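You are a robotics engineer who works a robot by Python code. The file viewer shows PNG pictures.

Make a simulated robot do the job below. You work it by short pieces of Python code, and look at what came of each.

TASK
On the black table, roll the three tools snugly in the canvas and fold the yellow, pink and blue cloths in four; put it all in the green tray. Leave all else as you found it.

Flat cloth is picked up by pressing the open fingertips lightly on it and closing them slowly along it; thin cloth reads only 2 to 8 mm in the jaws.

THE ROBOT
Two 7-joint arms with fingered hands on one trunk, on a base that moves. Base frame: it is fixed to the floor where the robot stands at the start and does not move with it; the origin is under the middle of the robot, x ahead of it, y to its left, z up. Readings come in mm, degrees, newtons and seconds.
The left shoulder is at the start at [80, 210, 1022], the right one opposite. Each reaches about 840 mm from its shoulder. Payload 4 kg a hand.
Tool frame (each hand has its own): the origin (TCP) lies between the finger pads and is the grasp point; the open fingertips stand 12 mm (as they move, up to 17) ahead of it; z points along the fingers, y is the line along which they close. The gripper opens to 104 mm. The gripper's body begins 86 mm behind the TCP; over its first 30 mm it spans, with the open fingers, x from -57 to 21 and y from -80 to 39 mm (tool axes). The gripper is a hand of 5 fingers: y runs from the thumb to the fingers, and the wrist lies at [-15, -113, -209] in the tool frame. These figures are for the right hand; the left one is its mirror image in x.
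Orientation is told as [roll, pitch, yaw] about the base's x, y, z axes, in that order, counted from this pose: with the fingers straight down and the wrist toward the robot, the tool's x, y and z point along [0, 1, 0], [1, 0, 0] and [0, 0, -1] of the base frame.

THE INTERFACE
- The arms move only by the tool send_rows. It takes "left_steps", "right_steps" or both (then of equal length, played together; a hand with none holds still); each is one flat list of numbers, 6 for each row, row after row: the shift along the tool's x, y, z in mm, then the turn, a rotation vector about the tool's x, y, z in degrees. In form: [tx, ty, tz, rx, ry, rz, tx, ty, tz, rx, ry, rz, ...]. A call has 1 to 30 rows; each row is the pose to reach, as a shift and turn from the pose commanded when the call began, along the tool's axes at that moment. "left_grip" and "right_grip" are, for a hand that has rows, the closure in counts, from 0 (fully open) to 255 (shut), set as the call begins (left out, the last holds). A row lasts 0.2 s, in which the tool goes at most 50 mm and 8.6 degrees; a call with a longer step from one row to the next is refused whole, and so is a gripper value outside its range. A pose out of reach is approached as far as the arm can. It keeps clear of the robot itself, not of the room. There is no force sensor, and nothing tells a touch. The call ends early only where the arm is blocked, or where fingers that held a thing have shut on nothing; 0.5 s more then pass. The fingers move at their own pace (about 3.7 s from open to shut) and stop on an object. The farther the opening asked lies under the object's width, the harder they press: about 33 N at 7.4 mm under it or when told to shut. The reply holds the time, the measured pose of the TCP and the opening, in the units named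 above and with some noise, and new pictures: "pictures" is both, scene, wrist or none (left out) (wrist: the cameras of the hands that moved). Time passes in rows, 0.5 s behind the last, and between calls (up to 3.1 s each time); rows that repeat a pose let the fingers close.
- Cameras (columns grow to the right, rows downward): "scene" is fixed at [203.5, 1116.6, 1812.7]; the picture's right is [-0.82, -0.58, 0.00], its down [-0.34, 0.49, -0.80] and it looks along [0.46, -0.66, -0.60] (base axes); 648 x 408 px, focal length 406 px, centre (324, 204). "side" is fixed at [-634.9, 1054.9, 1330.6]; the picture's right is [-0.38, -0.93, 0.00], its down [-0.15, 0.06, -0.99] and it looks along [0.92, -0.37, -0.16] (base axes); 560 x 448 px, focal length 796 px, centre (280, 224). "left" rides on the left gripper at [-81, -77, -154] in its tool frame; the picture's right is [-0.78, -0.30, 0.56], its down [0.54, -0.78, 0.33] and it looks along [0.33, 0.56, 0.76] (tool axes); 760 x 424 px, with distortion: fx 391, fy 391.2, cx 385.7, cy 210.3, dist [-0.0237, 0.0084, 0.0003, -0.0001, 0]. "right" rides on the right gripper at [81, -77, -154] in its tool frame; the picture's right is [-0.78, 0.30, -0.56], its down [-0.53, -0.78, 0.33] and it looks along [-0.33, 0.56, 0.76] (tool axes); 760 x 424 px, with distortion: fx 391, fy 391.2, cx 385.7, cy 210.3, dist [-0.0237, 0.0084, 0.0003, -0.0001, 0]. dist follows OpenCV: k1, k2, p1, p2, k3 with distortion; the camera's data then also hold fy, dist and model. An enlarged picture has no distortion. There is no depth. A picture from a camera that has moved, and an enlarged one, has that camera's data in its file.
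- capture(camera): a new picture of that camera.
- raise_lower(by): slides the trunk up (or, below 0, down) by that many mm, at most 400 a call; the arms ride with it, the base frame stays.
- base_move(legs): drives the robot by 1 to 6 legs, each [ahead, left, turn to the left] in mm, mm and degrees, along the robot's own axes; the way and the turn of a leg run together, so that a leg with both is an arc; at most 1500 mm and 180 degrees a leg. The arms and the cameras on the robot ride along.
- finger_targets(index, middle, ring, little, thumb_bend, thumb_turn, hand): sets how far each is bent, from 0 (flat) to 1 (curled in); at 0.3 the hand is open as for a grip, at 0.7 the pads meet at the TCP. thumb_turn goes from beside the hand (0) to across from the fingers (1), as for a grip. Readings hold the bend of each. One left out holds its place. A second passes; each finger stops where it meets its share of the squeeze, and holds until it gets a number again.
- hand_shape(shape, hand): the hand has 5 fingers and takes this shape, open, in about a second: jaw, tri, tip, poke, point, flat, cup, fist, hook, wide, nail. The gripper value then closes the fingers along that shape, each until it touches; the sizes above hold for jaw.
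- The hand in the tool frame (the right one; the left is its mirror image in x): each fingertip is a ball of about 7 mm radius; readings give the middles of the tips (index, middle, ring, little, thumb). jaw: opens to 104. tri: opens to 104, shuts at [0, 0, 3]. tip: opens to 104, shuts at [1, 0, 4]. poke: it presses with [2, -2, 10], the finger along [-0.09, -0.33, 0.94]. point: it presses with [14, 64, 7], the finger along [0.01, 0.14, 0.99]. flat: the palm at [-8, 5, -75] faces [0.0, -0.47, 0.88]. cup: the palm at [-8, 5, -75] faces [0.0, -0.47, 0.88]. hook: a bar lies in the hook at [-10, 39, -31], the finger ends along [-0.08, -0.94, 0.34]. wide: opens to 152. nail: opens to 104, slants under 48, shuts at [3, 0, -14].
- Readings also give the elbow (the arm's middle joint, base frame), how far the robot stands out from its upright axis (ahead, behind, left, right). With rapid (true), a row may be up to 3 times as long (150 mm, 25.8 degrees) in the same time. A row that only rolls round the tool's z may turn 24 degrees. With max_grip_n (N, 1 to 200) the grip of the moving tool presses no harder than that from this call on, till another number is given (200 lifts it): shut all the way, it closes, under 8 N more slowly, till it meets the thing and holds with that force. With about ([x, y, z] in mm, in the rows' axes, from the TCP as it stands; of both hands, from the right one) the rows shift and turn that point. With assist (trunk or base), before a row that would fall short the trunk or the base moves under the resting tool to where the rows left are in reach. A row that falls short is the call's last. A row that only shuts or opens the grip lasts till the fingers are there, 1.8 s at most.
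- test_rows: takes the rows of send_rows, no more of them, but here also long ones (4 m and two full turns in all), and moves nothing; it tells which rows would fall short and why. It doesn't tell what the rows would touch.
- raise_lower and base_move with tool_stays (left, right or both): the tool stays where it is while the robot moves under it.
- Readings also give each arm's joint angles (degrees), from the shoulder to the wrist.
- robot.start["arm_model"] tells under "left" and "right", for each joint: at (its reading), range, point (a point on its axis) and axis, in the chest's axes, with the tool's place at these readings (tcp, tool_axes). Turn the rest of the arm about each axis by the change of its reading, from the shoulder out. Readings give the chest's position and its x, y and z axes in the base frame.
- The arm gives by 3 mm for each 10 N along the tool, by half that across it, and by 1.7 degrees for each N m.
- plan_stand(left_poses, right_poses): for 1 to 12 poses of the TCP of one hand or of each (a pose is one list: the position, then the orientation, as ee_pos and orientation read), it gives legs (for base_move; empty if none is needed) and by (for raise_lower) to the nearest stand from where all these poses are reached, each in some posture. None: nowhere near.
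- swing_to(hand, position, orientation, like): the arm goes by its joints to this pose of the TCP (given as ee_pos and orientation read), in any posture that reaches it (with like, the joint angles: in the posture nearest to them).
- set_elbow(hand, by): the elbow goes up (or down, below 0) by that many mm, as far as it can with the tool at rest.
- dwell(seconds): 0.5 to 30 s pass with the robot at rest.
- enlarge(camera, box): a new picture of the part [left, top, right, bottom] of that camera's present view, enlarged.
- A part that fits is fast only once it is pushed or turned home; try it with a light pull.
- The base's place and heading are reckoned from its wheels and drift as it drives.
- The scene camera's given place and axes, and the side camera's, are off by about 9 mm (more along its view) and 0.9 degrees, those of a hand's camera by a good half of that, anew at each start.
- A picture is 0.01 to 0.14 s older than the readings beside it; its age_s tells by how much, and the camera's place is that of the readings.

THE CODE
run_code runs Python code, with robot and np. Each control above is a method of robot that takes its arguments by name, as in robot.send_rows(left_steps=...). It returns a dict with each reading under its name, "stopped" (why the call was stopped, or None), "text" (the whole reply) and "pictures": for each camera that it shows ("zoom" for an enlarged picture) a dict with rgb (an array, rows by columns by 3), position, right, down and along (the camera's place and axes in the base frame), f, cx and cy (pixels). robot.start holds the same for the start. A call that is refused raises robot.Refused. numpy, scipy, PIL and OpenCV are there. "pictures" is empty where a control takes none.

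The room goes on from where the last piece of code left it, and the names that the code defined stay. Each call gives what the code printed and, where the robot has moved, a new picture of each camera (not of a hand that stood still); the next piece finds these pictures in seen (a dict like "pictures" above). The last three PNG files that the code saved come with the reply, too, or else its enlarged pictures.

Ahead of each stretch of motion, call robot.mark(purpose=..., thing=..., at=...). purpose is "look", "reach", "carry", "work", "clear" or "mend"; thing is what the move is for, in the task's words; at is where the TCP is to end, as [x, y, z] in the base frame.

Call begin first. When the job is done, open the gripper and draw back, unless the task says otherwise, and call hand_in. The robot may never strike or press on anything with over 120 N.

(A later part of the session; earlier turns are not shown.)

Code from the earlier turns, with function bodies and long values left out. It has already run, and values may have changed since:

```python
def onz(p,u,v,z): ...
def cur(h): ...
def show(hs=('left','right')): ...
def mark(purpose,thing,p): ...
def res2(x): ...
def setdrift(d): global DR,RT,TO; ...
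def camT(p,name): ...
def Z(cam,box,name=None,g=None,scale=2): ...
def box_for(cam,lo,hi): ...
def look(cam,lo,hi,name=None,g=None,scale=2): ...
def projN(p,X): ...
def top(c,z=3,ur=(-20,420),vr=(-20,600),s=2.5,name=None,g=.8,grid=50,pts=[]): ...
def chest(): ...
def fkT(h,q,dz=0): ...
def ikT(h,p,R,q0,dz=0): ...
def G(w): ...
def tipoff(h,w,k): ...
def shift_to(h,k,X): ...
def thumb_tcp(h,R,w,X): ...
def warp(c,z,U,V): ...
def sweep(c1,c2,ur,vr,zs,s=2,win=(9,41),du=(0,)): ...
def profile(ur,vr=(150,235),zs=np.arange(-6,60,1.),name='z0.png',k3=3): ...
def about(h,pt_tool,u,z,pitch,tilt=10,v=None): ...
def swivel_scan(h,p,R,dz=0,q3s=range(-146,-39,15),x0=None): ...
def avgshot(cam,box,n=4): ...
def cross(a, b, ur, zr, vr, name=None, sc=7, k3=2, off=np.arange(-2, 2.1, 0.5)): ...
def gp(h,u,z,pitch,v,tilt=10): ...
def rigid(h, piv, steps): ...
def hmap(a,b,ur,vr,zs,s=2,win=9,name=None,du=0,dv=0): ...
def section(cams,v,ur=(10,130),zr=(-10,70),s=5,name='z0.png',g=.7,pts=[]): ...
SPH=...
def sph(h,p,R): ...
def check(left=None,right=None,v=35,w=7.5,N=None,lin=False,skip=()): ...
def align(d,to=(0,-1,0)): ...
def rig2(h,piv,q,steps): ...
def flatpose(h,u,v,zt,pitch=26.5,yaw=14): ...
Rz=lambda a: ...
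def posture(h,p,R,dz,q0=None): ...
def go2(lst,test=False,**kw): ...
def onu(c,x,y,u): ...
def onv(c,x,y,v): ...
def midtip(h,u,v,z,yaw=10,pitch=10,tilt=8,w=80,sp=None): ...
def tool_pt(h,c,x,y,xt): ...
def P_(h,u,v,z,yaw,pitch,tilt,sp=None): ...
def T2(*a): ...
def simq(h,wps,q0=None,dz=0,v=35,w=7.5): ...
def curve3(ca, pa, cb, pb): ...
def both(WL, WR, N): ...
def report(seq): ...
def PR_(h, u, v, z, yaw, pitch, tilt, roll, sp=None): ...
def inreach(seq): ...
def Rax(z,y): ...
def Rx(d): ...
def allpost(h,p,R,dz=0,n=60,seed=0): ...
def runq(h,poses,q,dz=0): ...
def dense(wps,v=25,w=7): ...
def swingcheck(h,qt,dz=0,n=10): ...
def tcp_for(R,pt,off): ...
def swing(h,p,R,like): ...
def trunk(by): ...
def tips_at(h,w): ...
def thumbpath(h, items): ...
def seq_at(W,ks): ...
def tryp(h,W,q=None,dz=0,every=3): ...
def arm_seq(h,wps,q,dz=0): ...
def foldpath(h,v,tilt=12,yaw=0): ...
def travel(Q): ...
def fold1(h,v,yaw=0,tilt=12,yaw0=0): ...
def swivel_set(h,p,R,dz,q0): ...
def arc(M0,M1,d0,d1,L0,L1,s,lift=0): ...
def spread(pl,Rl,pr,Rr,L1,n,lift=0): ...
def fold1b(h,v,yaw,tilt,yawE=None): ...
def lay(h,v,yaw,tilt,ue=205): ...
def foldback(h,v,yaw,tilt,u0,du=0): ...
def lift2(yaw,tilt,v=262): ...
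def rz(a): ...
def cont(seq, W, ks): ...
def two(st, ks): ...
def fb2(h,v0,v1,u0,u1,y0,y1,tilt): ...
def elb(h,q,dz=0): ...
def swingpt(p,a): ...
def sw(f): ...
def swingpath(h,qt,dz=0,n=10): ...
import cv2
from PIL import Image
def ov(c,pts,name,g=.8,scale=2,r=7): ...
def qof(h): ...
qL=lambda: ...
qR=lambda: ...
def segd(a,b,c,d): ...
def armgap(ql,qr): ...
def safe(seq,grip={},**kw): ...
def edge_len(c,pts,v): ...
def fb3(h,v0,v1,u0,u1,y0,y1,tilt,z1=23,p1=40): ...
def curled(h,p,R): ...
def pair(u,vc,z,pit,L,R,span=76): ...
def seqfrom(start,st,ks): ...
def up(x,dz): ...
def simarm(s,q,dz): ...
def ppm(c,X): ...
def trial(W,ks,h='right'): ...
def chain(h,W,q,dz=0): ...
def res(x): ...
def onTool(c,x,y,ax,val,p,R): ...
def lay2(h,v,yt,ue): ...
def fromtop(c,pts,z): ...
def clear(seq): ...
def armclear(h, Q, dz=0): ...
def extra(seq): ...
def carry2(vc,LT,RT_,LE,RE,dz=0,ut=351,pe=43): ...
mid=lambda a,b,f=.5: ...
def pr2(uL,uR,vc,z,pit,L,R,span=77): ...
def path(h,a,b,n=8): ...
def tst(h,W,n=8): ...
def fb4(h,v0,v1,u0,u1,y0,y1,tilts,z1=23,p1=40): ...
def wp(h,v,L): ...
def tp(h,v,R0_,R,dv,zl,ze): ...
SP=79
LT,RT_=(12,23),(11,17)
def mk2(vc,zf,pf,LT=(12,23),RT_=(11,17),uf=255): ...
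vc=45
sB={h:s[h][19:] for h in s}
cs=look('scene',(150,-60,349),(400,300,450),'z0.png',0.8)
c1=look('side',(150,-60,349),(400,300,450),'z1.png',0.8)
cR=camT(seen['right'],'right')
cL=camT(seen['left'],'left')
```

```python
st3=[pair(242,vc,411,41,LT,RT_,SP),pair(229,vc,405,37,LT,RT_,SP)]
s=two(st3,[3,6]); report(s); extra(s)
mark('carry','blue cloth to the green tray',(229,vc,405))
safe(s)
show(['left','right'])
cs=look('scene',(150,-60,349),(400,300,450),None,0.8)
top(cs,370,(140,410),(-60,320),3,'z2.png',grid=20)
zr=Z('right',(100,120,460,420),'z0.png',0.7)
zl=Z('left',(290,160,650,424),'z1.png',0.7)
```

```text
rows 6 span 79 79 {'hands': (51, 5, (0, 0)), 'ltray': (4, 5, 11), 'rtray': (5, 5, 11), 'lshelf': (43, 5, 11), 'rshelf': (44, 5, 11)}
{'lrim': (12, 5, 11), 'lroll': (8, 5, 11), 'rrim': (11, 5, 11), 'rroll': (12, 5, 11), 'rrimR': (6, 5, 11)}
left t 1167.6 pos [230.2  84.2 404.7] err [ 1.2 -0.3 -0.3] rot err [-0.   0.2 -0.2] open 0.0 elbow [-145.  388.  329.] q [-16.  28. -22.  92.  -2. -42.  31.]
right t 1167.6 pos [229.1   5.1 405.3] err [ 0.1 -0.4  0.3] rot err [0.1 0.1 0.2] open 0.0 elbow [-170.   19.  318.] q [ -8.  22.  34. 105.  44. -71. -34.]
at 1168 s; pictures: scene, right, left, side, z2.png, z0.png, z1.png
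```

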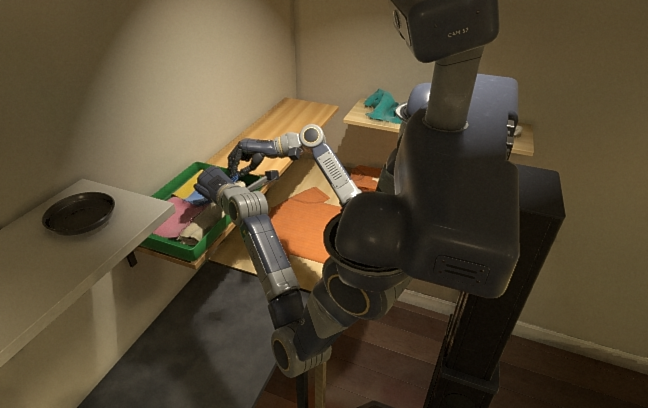

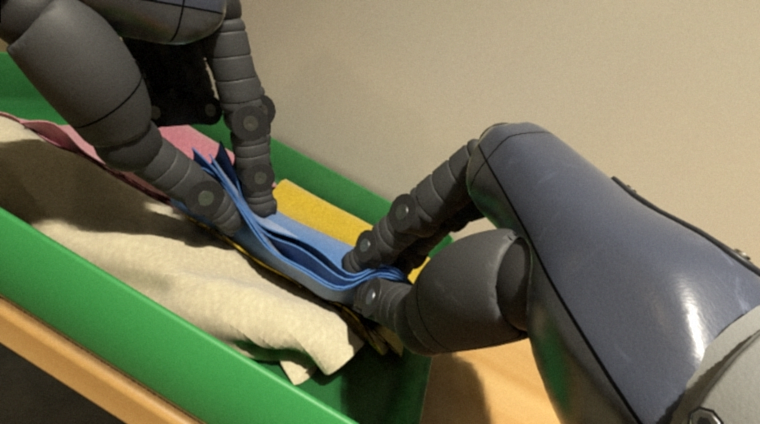

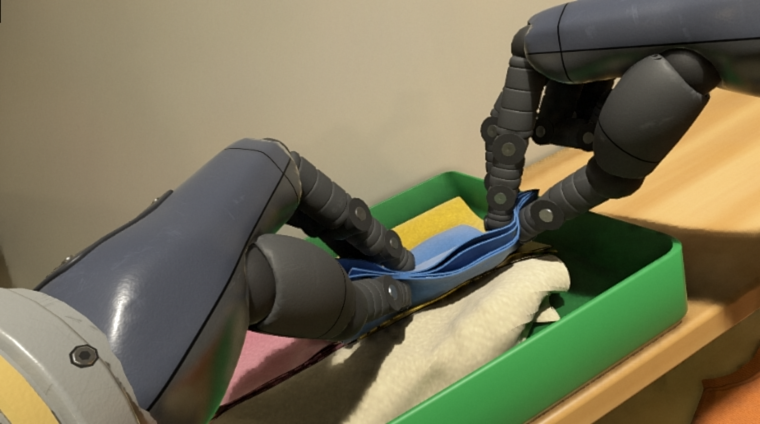

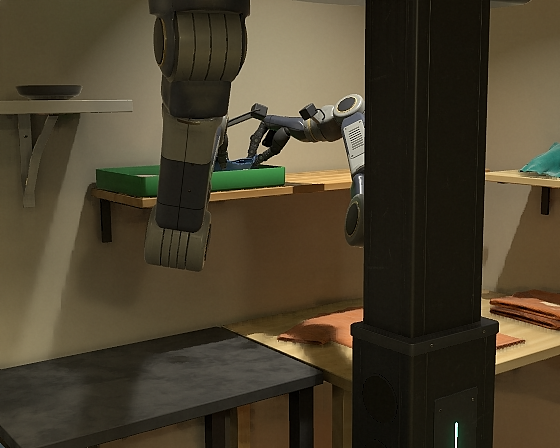

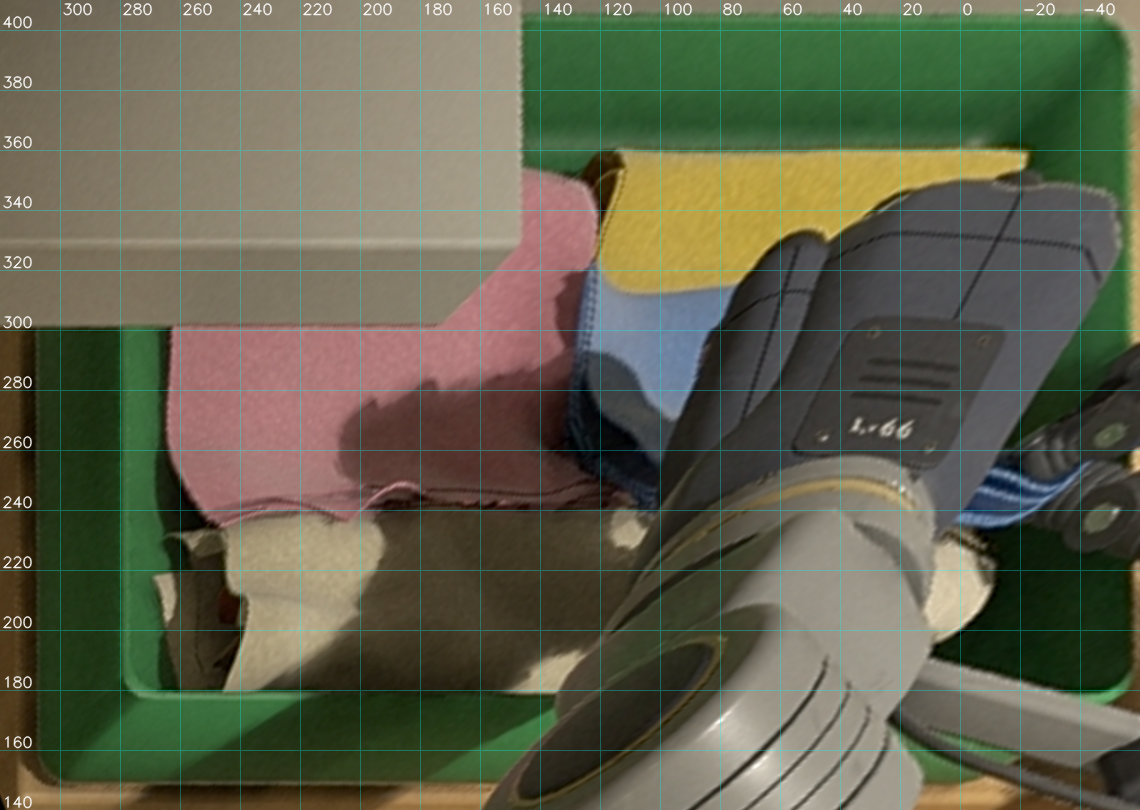

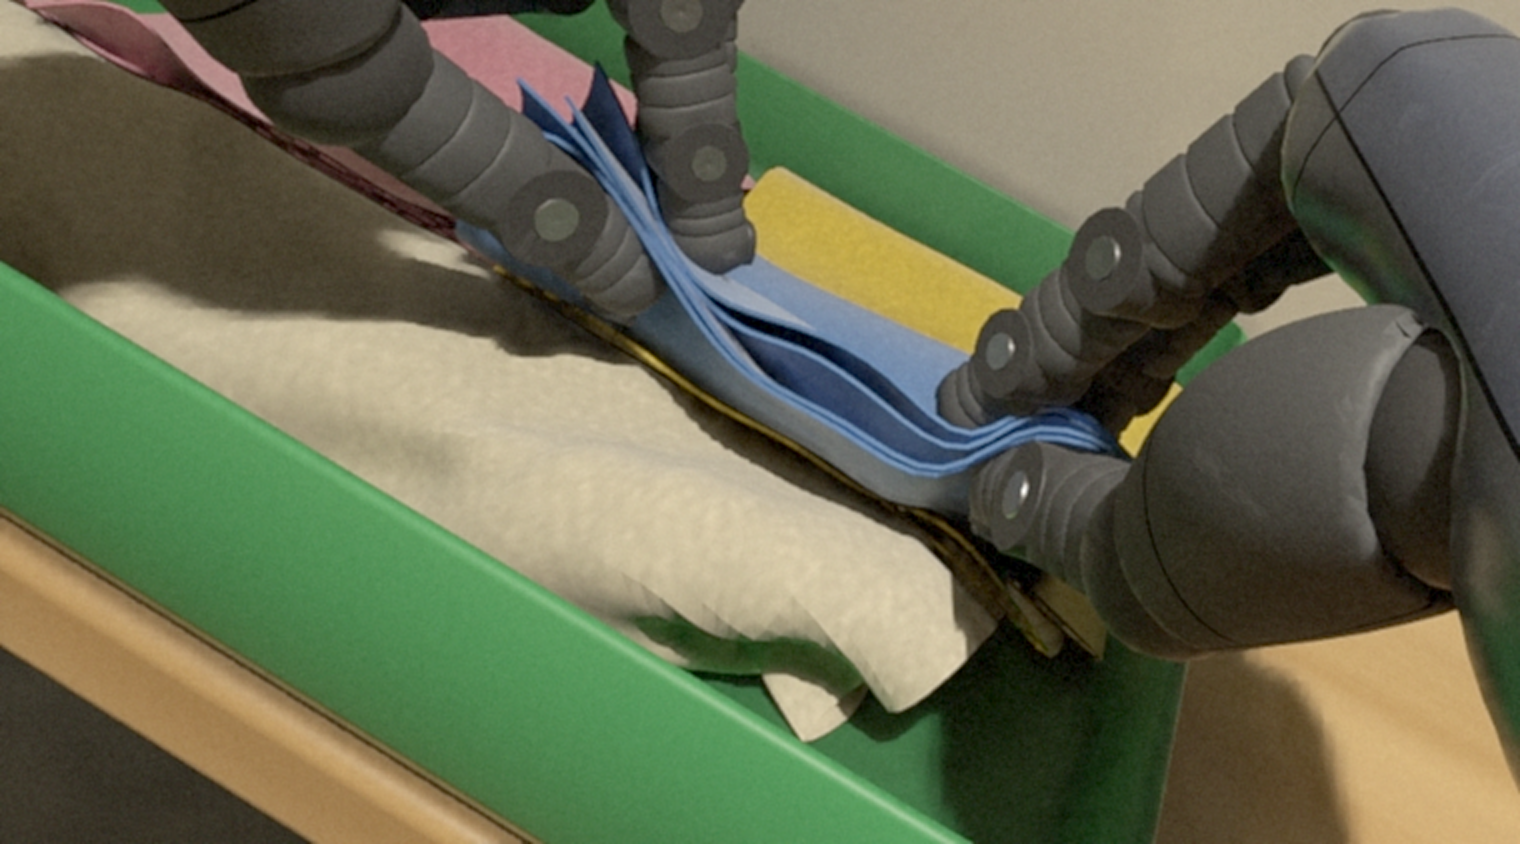

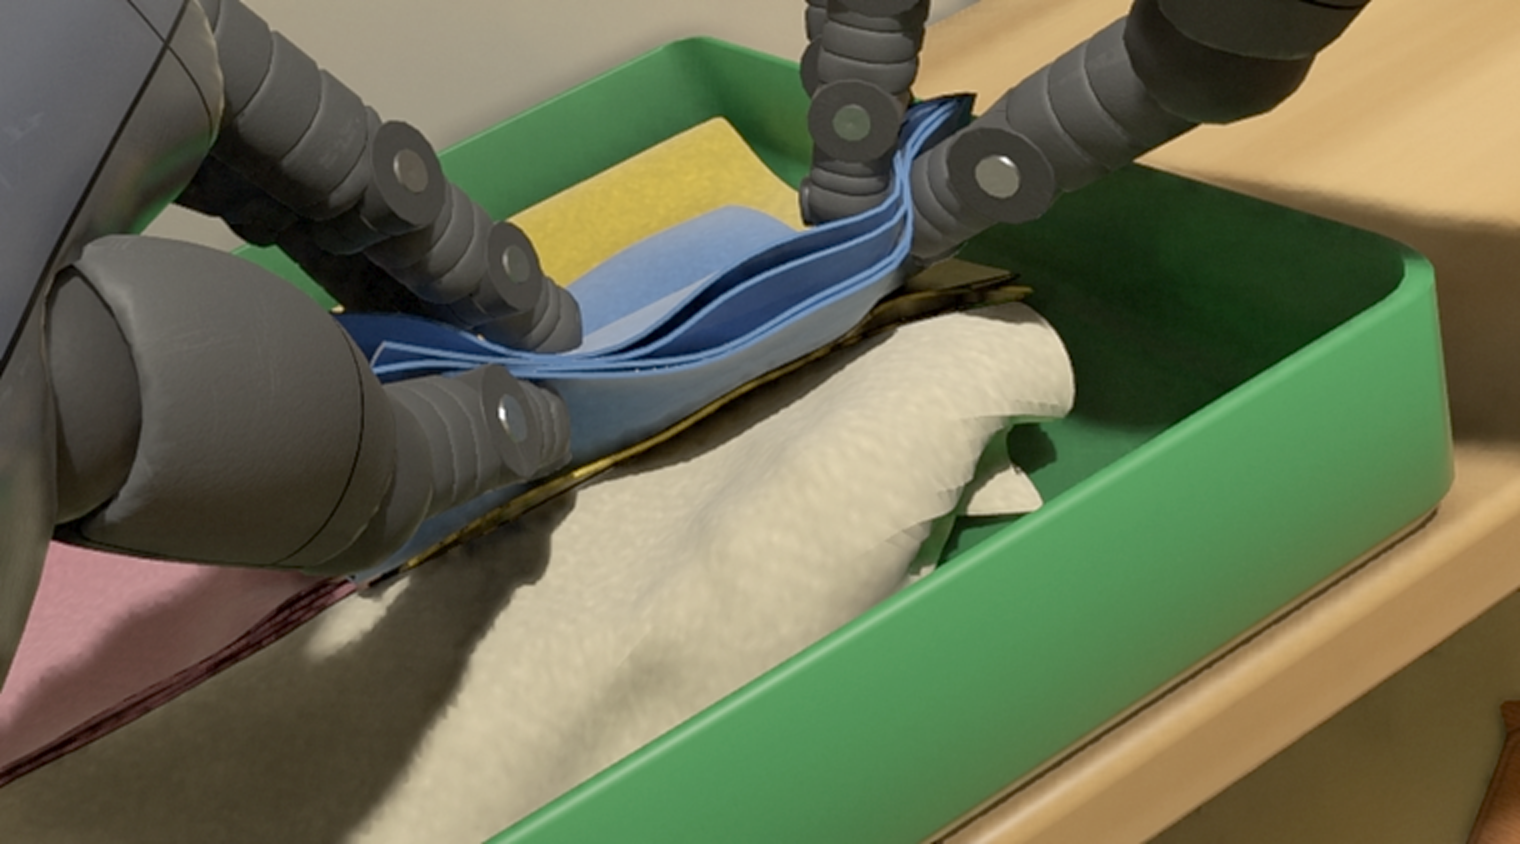

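```python
pl,Rl=cur('left'); prr,Rr=cur('right')
tl=pl+Rl@tips_at('left',0)[2]; tr=prr+Rr@tips_at('right',0)[2]
print(np.round(tl,1),np.round(tr,1))
ws=[14,31,42,42]
dl=[[-2,0,0],[-12,5,1],[-30,16,8],[-56,32,24]]
dr=[[-2,0,0],[-13,-3,2],[-32,-8,10],[-58,-16,26]]
wl=thumbpath('left',[(tl+np.array(d),Rl,w) for d,w in zip(dl,ws)])
wr=thumbpath('right',[(tr+np.array(d),Rr,w) for d,w in zip(dr,ws)])
s=seq_at({'left':wl,'right':wr},[3,6,9,12]); report(s); extra(s)
print([np.round(w[0],1) for w in wl],[np.round(w[0],1) for w in wr])
print(inreach(s))
```

```text
[224.1  84.3 398. ] [224.3   5.5 397.9]
rows 12 span 77 120 {'hands': (49, 2, (0, 0)), 'lshelf': (44, 0, 11), 'ltray': (5, 0, 11), 'rshelf': (45, 0, 11), 'rtray': (6, 0, 11)}
{'lrim': (14, 0, 11), 'lroll': (9, 0, 11), 'rrim': (13, 0, 11), 'rroll': (12, 0, 11), 'rrimR': (7, 0, 11)}
[array([232.5,  83.3, 409.2]), array([229.1,  86.9, 415.3]), array([215.4,  97. , 425.6]), array([189.4, 113. , 441.6])] [array([232.5,   6.6, 409.2]), array([228.2,   4.9, 416.3]), array([213.5,   0.7, 427.6]), array([187.5,  -7.3, 443.6])]
True
at 1168 s; pictures: scene, side
```

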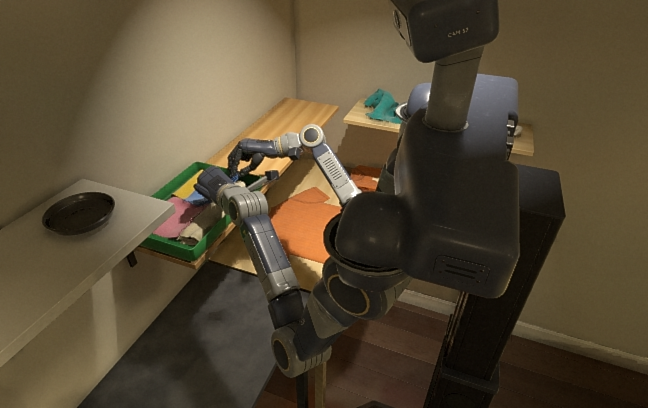

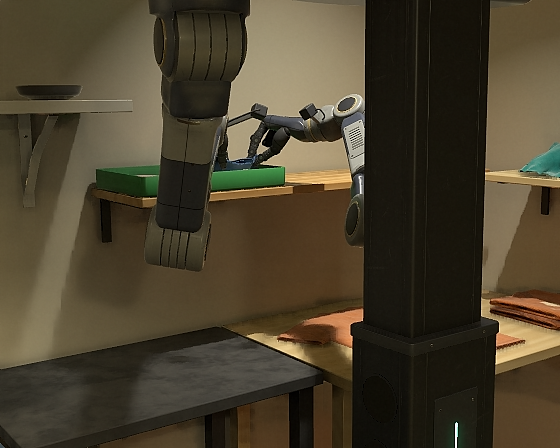

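```python
mark('clear','blue cloth',wl[-1][0])
safe(s,{'left':G(42),'right':G(42)})
show(['left','right'])
cs=look('scene',(150,-60,349),(400,300,450),None,0.8)
top(cs,375,(140,410),(-60,320),3,'z2.png',grid=20)
zr=Z('right',(100,120,460,420),'z0.png',0.7)
zl=Z('left',(290,160,650,424),'z1.png',0.7)
```

```text
left t 1170.9 pos [190.7 113.1 441.6] err [ 1.3  0.1 -0. ] rot err [ 0.   0.2 -0.1] open 43.6 elbow [-160.  395.  322.] q [-14.  25. -22. 106.   0. -52.  28.]
right t 1170.9 pos [186.9  -7.6 444.2] err [-0.5 -0.3  0.6] rot err [0.1 0.1 0.3] open 43.6 elbow [-166.   14.  319.] q [ -5.  22.  35. 115.  45. -81. -28.]
at 1171 s; pictures: scene, right, left, side, z2.png, z0.png, z1.png
```

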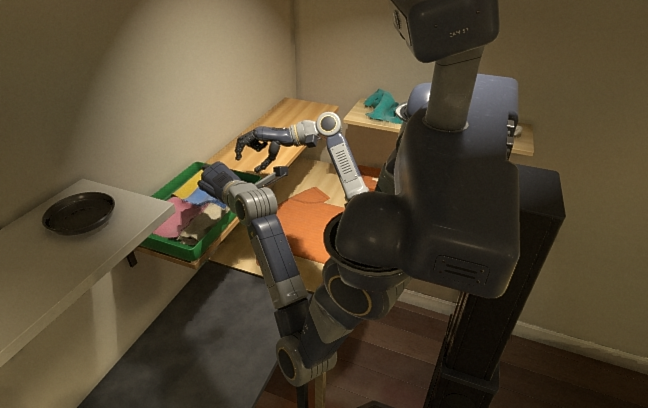

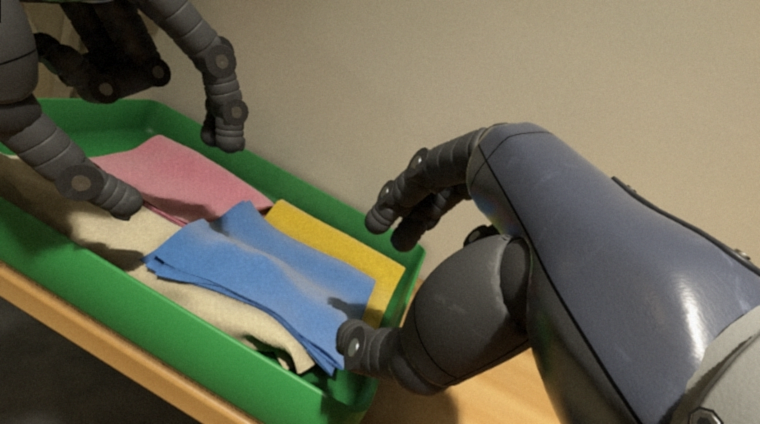

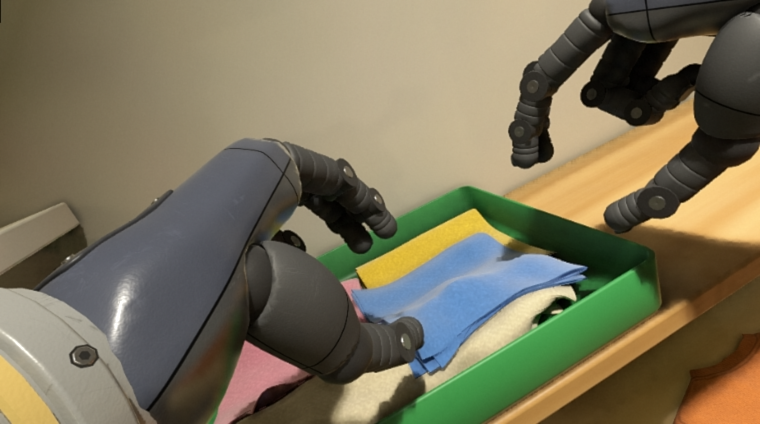

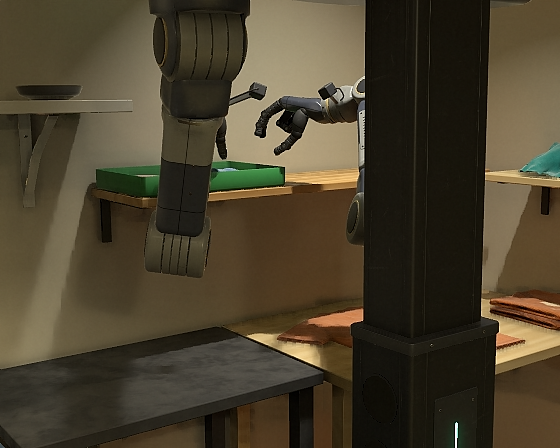

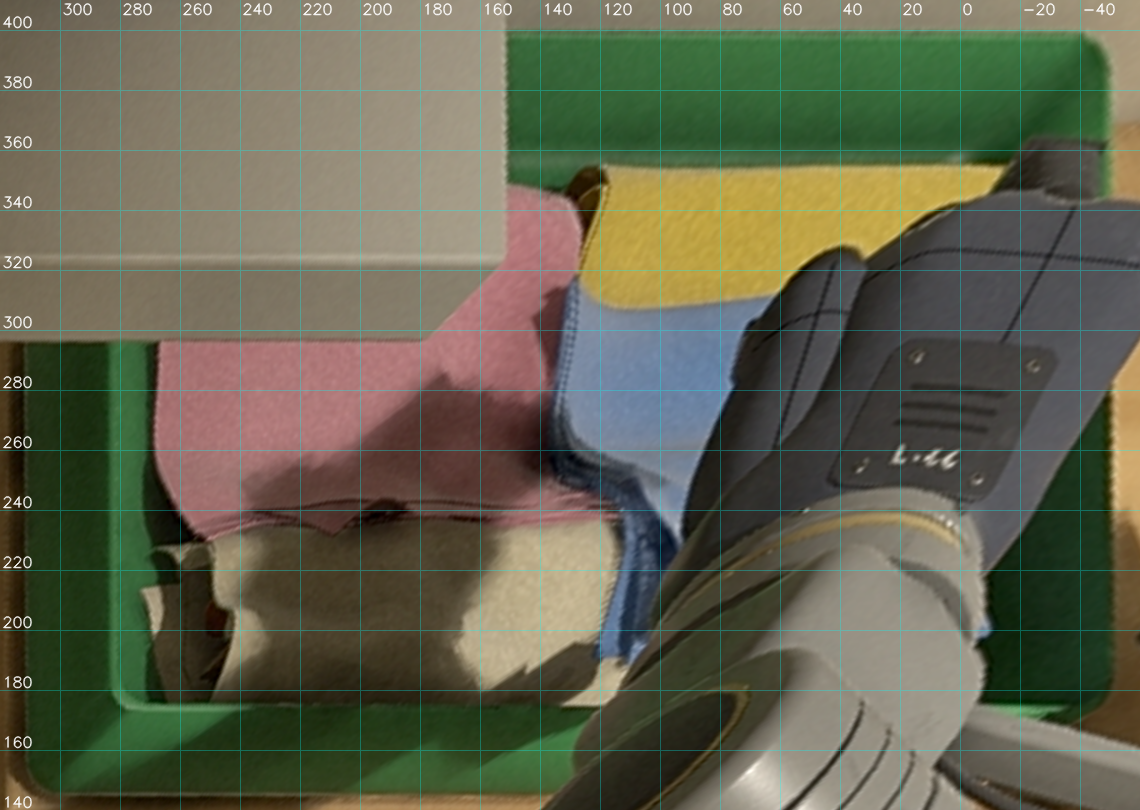

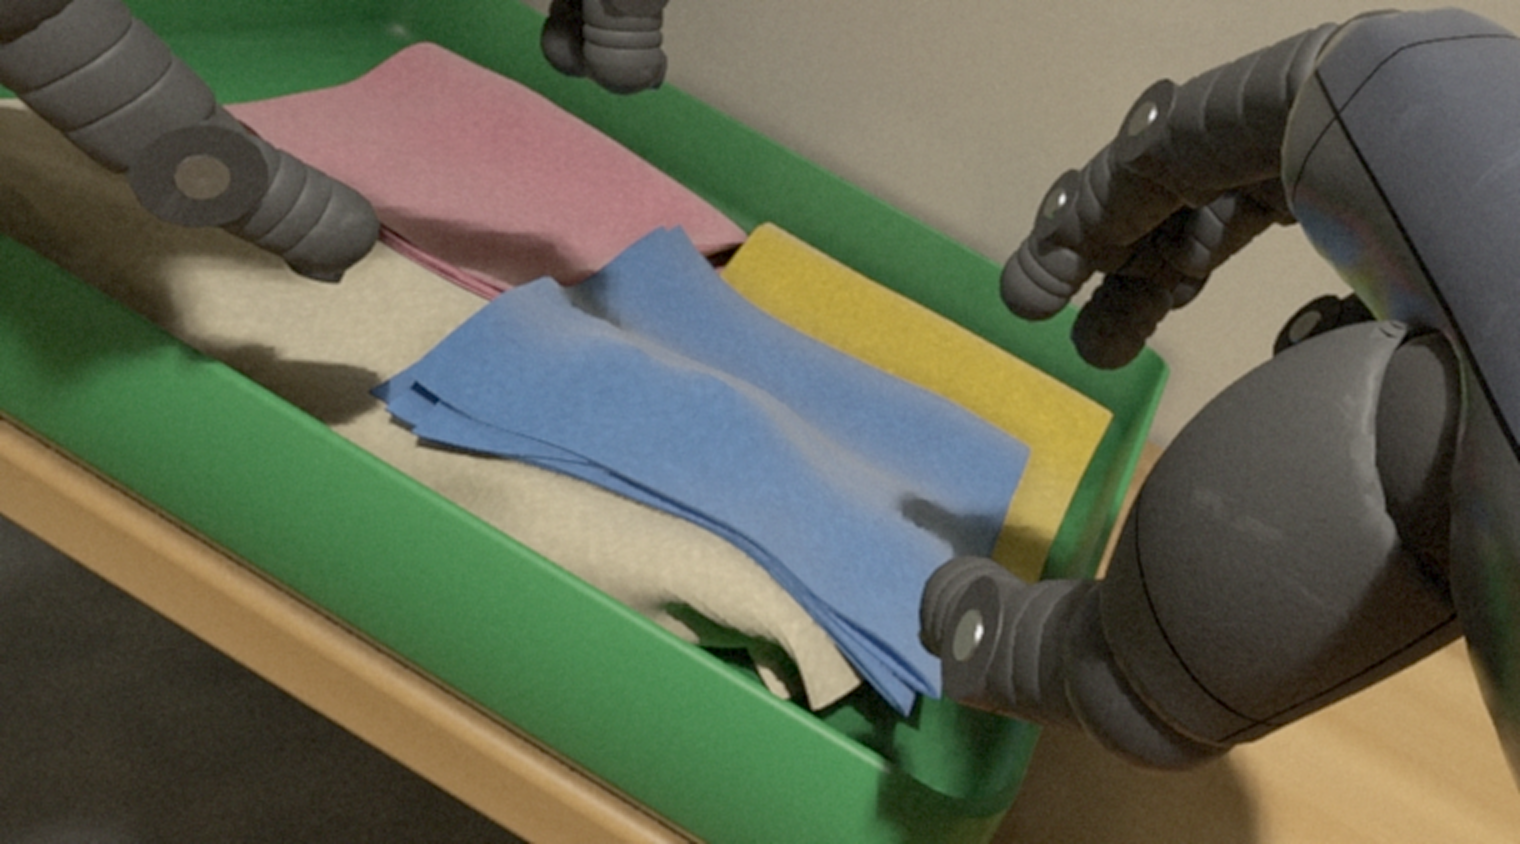

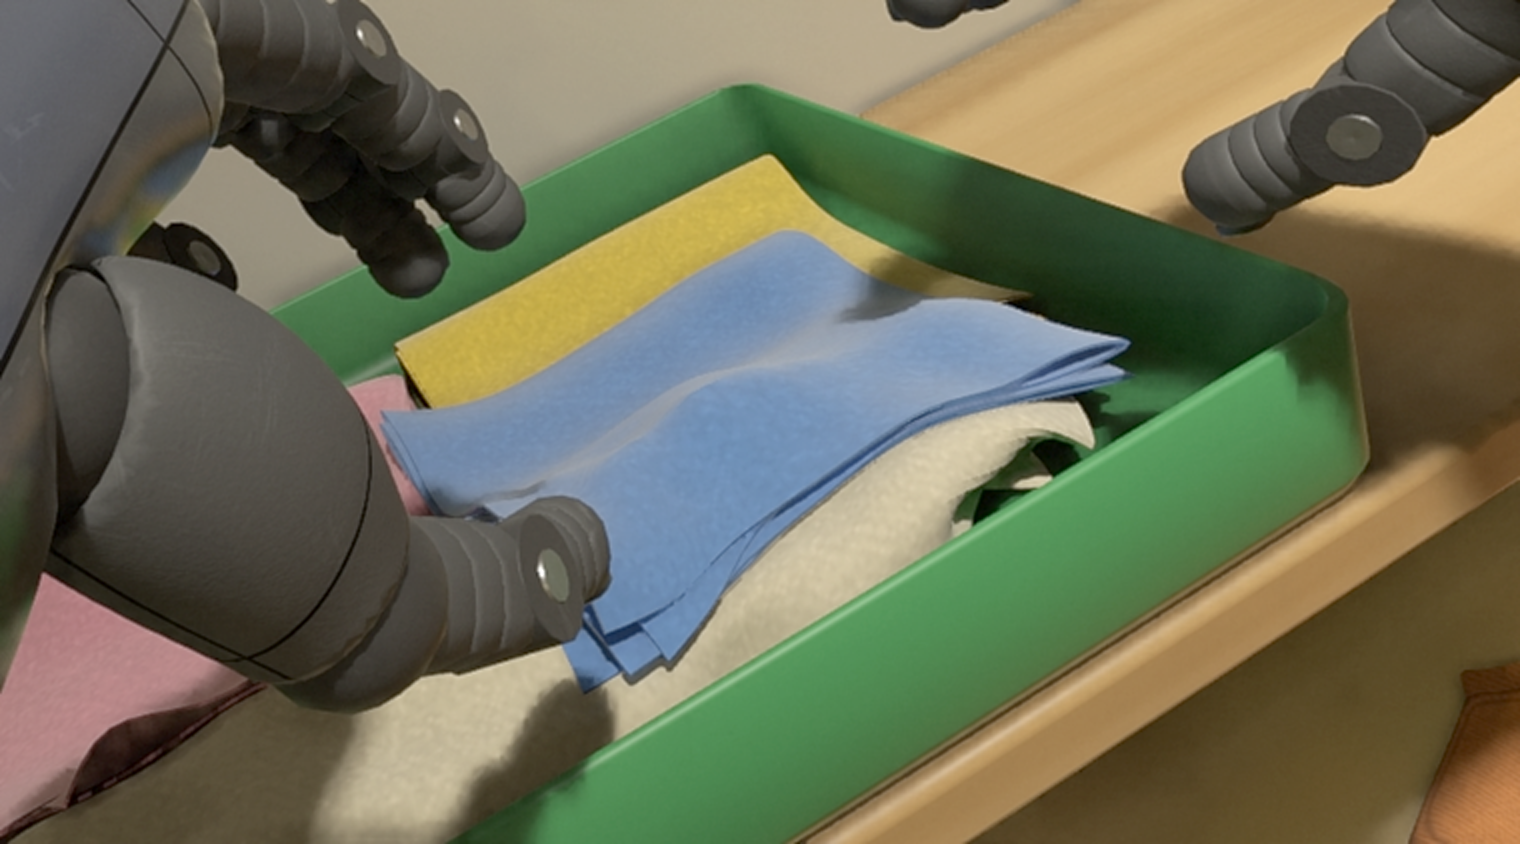

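```python
wl=[P_('left',125,155,450,10,36,27),P_('left',55,225,430,4,32,36)]
wr=[P_('right',125,-45,455,9,39,20),P_('right',60,-115,440,4,42,28)]
s=seq_at({'left':wl,'right':wr},[5,11]); report(s); extra(s); print(inreach(s))
try:
    print(simarm(s,{'left':qL(),'right':qR()},0))
except Exception as e: print(e)
```

```text
rows 11 span 134 340 {}
{}
True
   left (9, np.float64(0.0), 191, 5) [ -2. -11. -12. 137.  23. -53.  10.] [-342.  418.  312.]
   right (11, np.float64(0.0), 305, 3) [  16.   16.   52.  116.   76. -103.  -35.] [-191.  -11.  310.]
{'left': array([ -2.3, -11. , -11.6, 137.2,  23.4, -53.4,   9.5]), 'right': array([  15.7,   15.6,   52.2,  116. ,   75.6, -103.2,  -35.4])}
at 1171 s; pictures: scene, side
```

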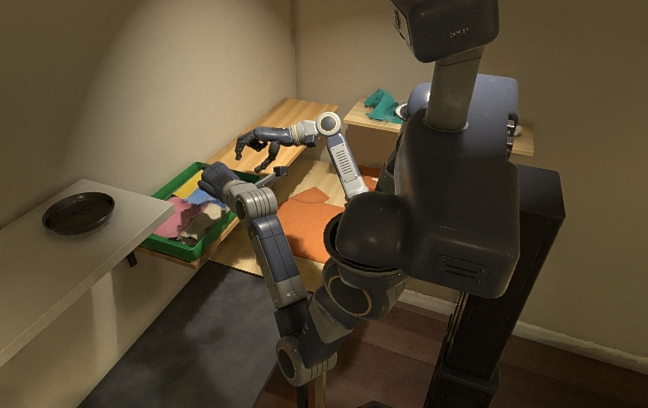

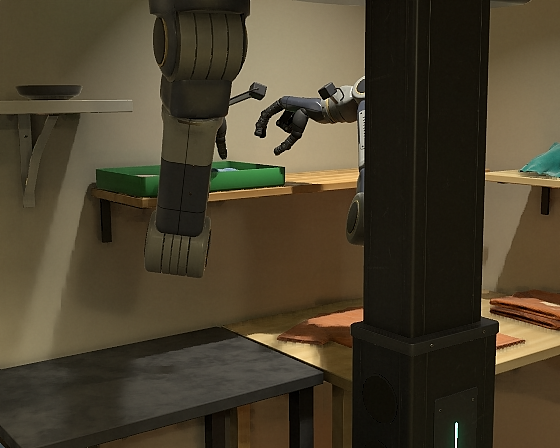

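```python
mark('clear','green tray',wl[-1][0])
safe(s,{'left':0,'right':0})
show(['left','right'])
cs=look('scene',(150,-40,349),(400,300,391),'z0.png',0.8); top(cs,372,(140,410),(-60,320),3,'z2.png',grid=20)
c1=look('side',(150,-60,330),(400,300,450),'z1.png',0.8)
```

```text
left t 1173.7 pos [ 56.8 225.2 430.6] err [1.8 0.2 0.6] rot err [-0.2  0.  -0.1] open 97.2 elbow [-341.  419.  312.] q [ -2. -10. -12. 137.  24. -54.  10.]
right t 1173.7 pos [  59.9 -116.   440.4] err [-0.1 -1.   0.4] rot err [-0.   0.1 -0.1] open 98.0 elbow [-189.  -10.  312.] q [  15.   16.   53.  116.   75. -104.  -36.]
at 1175 s; pictures: scene, right, left, side, z0.png, z2.png, z1.png
```

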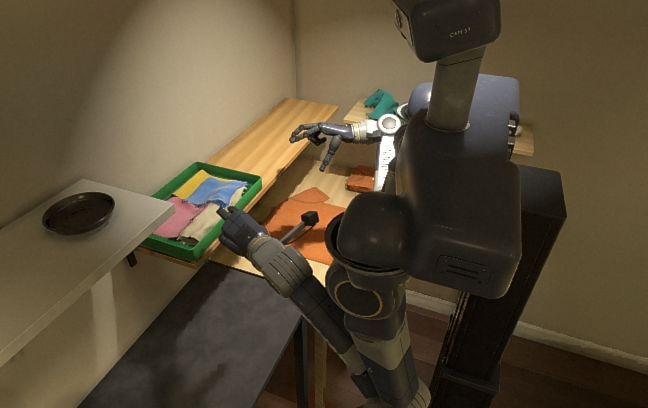

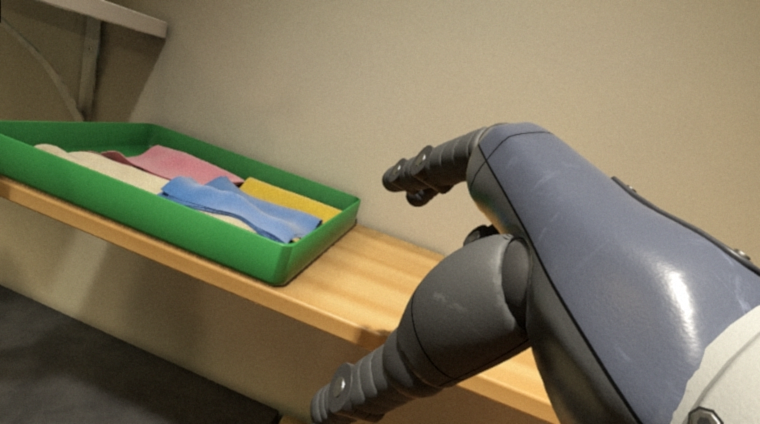

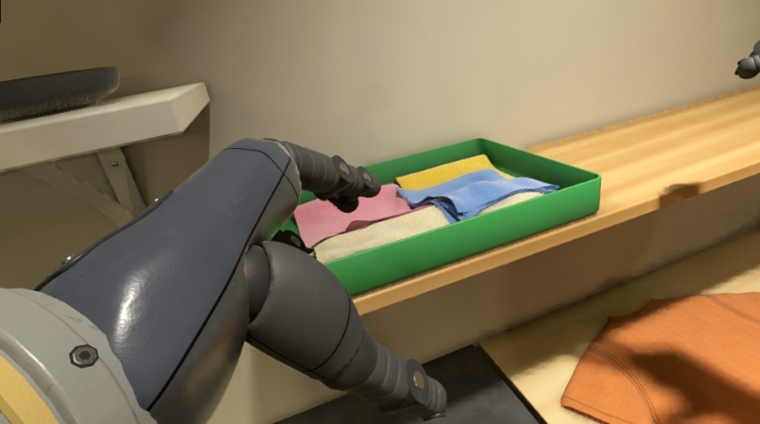

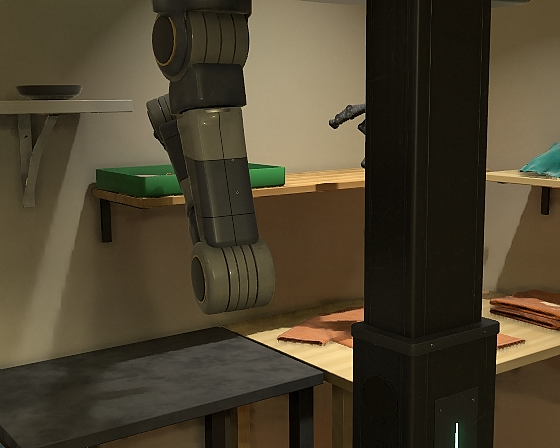

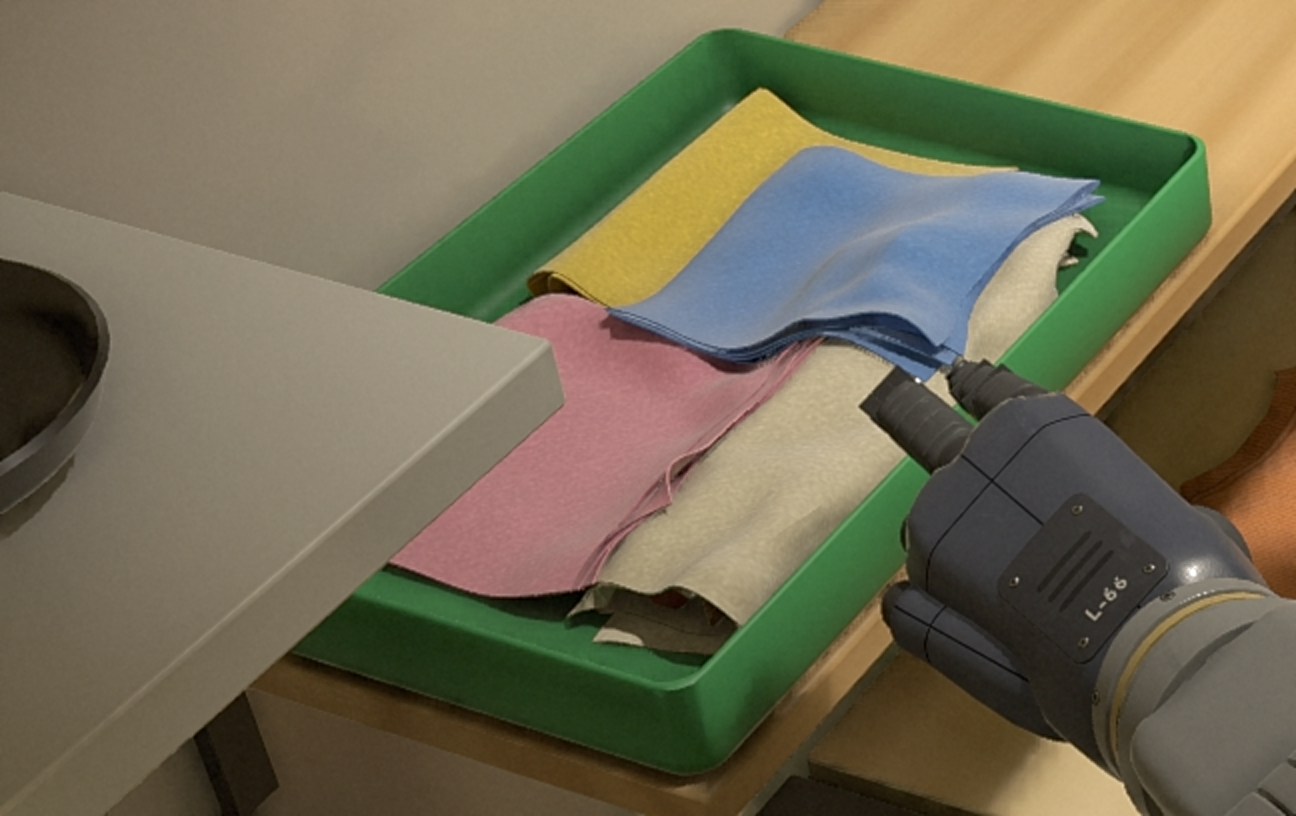

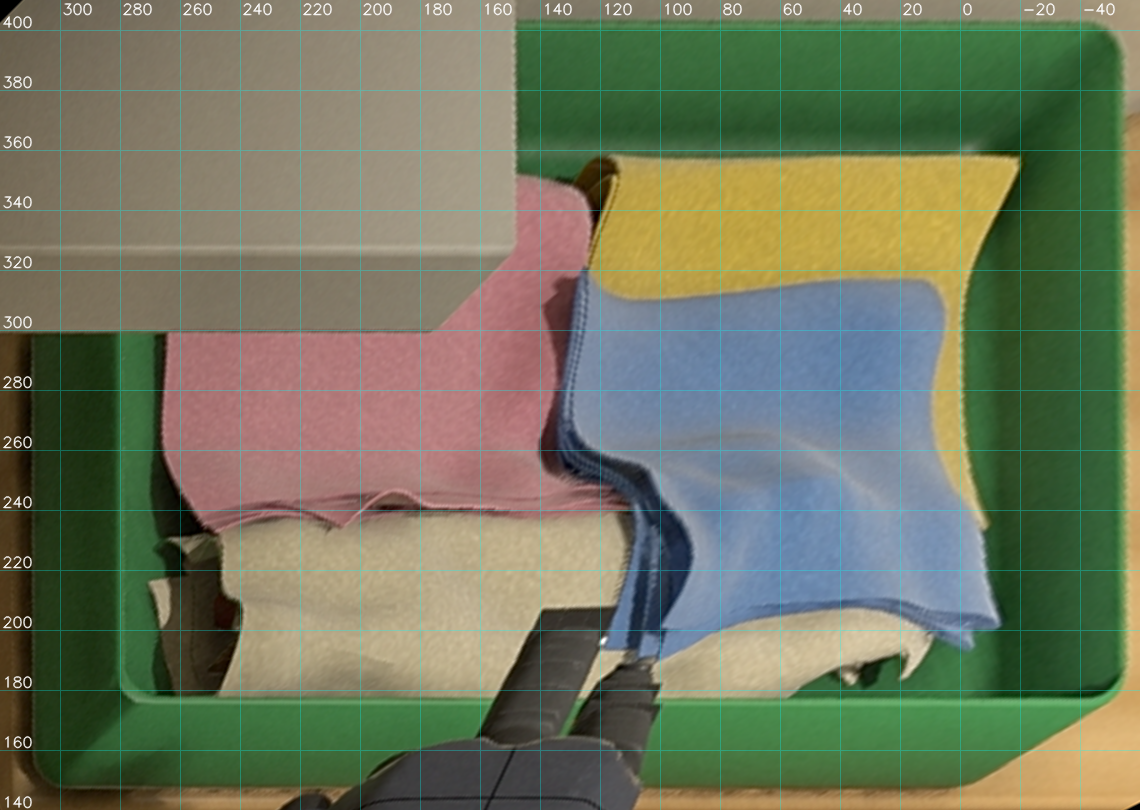

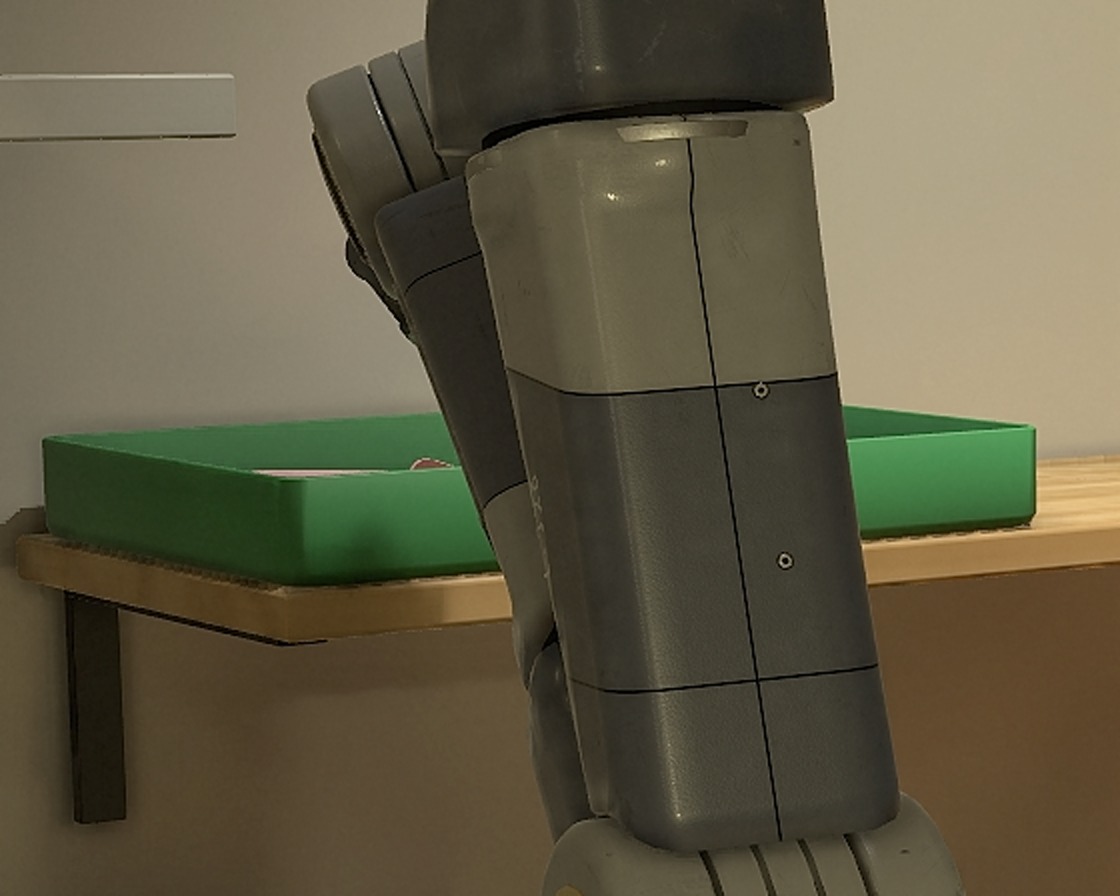

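```python
a=robot.start['pictures']['scene']['rgb']; b=robot.capture(camera='scene')['pictures']['scene']['rgb']
a2=robot.start['pictures']['side']['rgb']; b2=robot.capture(camera='side')['pictures']['side']['rgb']
g=lambda x:np.clip((x/255.)**0.75*255,0,255).astype(np.uint8)
Image.fromarray(cv2.resize(np.vstack([g(a),g(b)]),None,fx=1.6,fy=1.6,interpolation=cv2.INTER_CUBIC)).save('z0.png')
Image.fromarray(cv2.resize(np.hstack([g(a2),g(b2)]),None,fx=1.4,fy=1.4,interpolation=cv2.INTER_CUBIC)).save('z1.png')
zr=Z('right',(10,100,380,300),'z2.png',0.8)
```

```text
at 1178 s; pictures: z0.png, z1.png, z2.png
```

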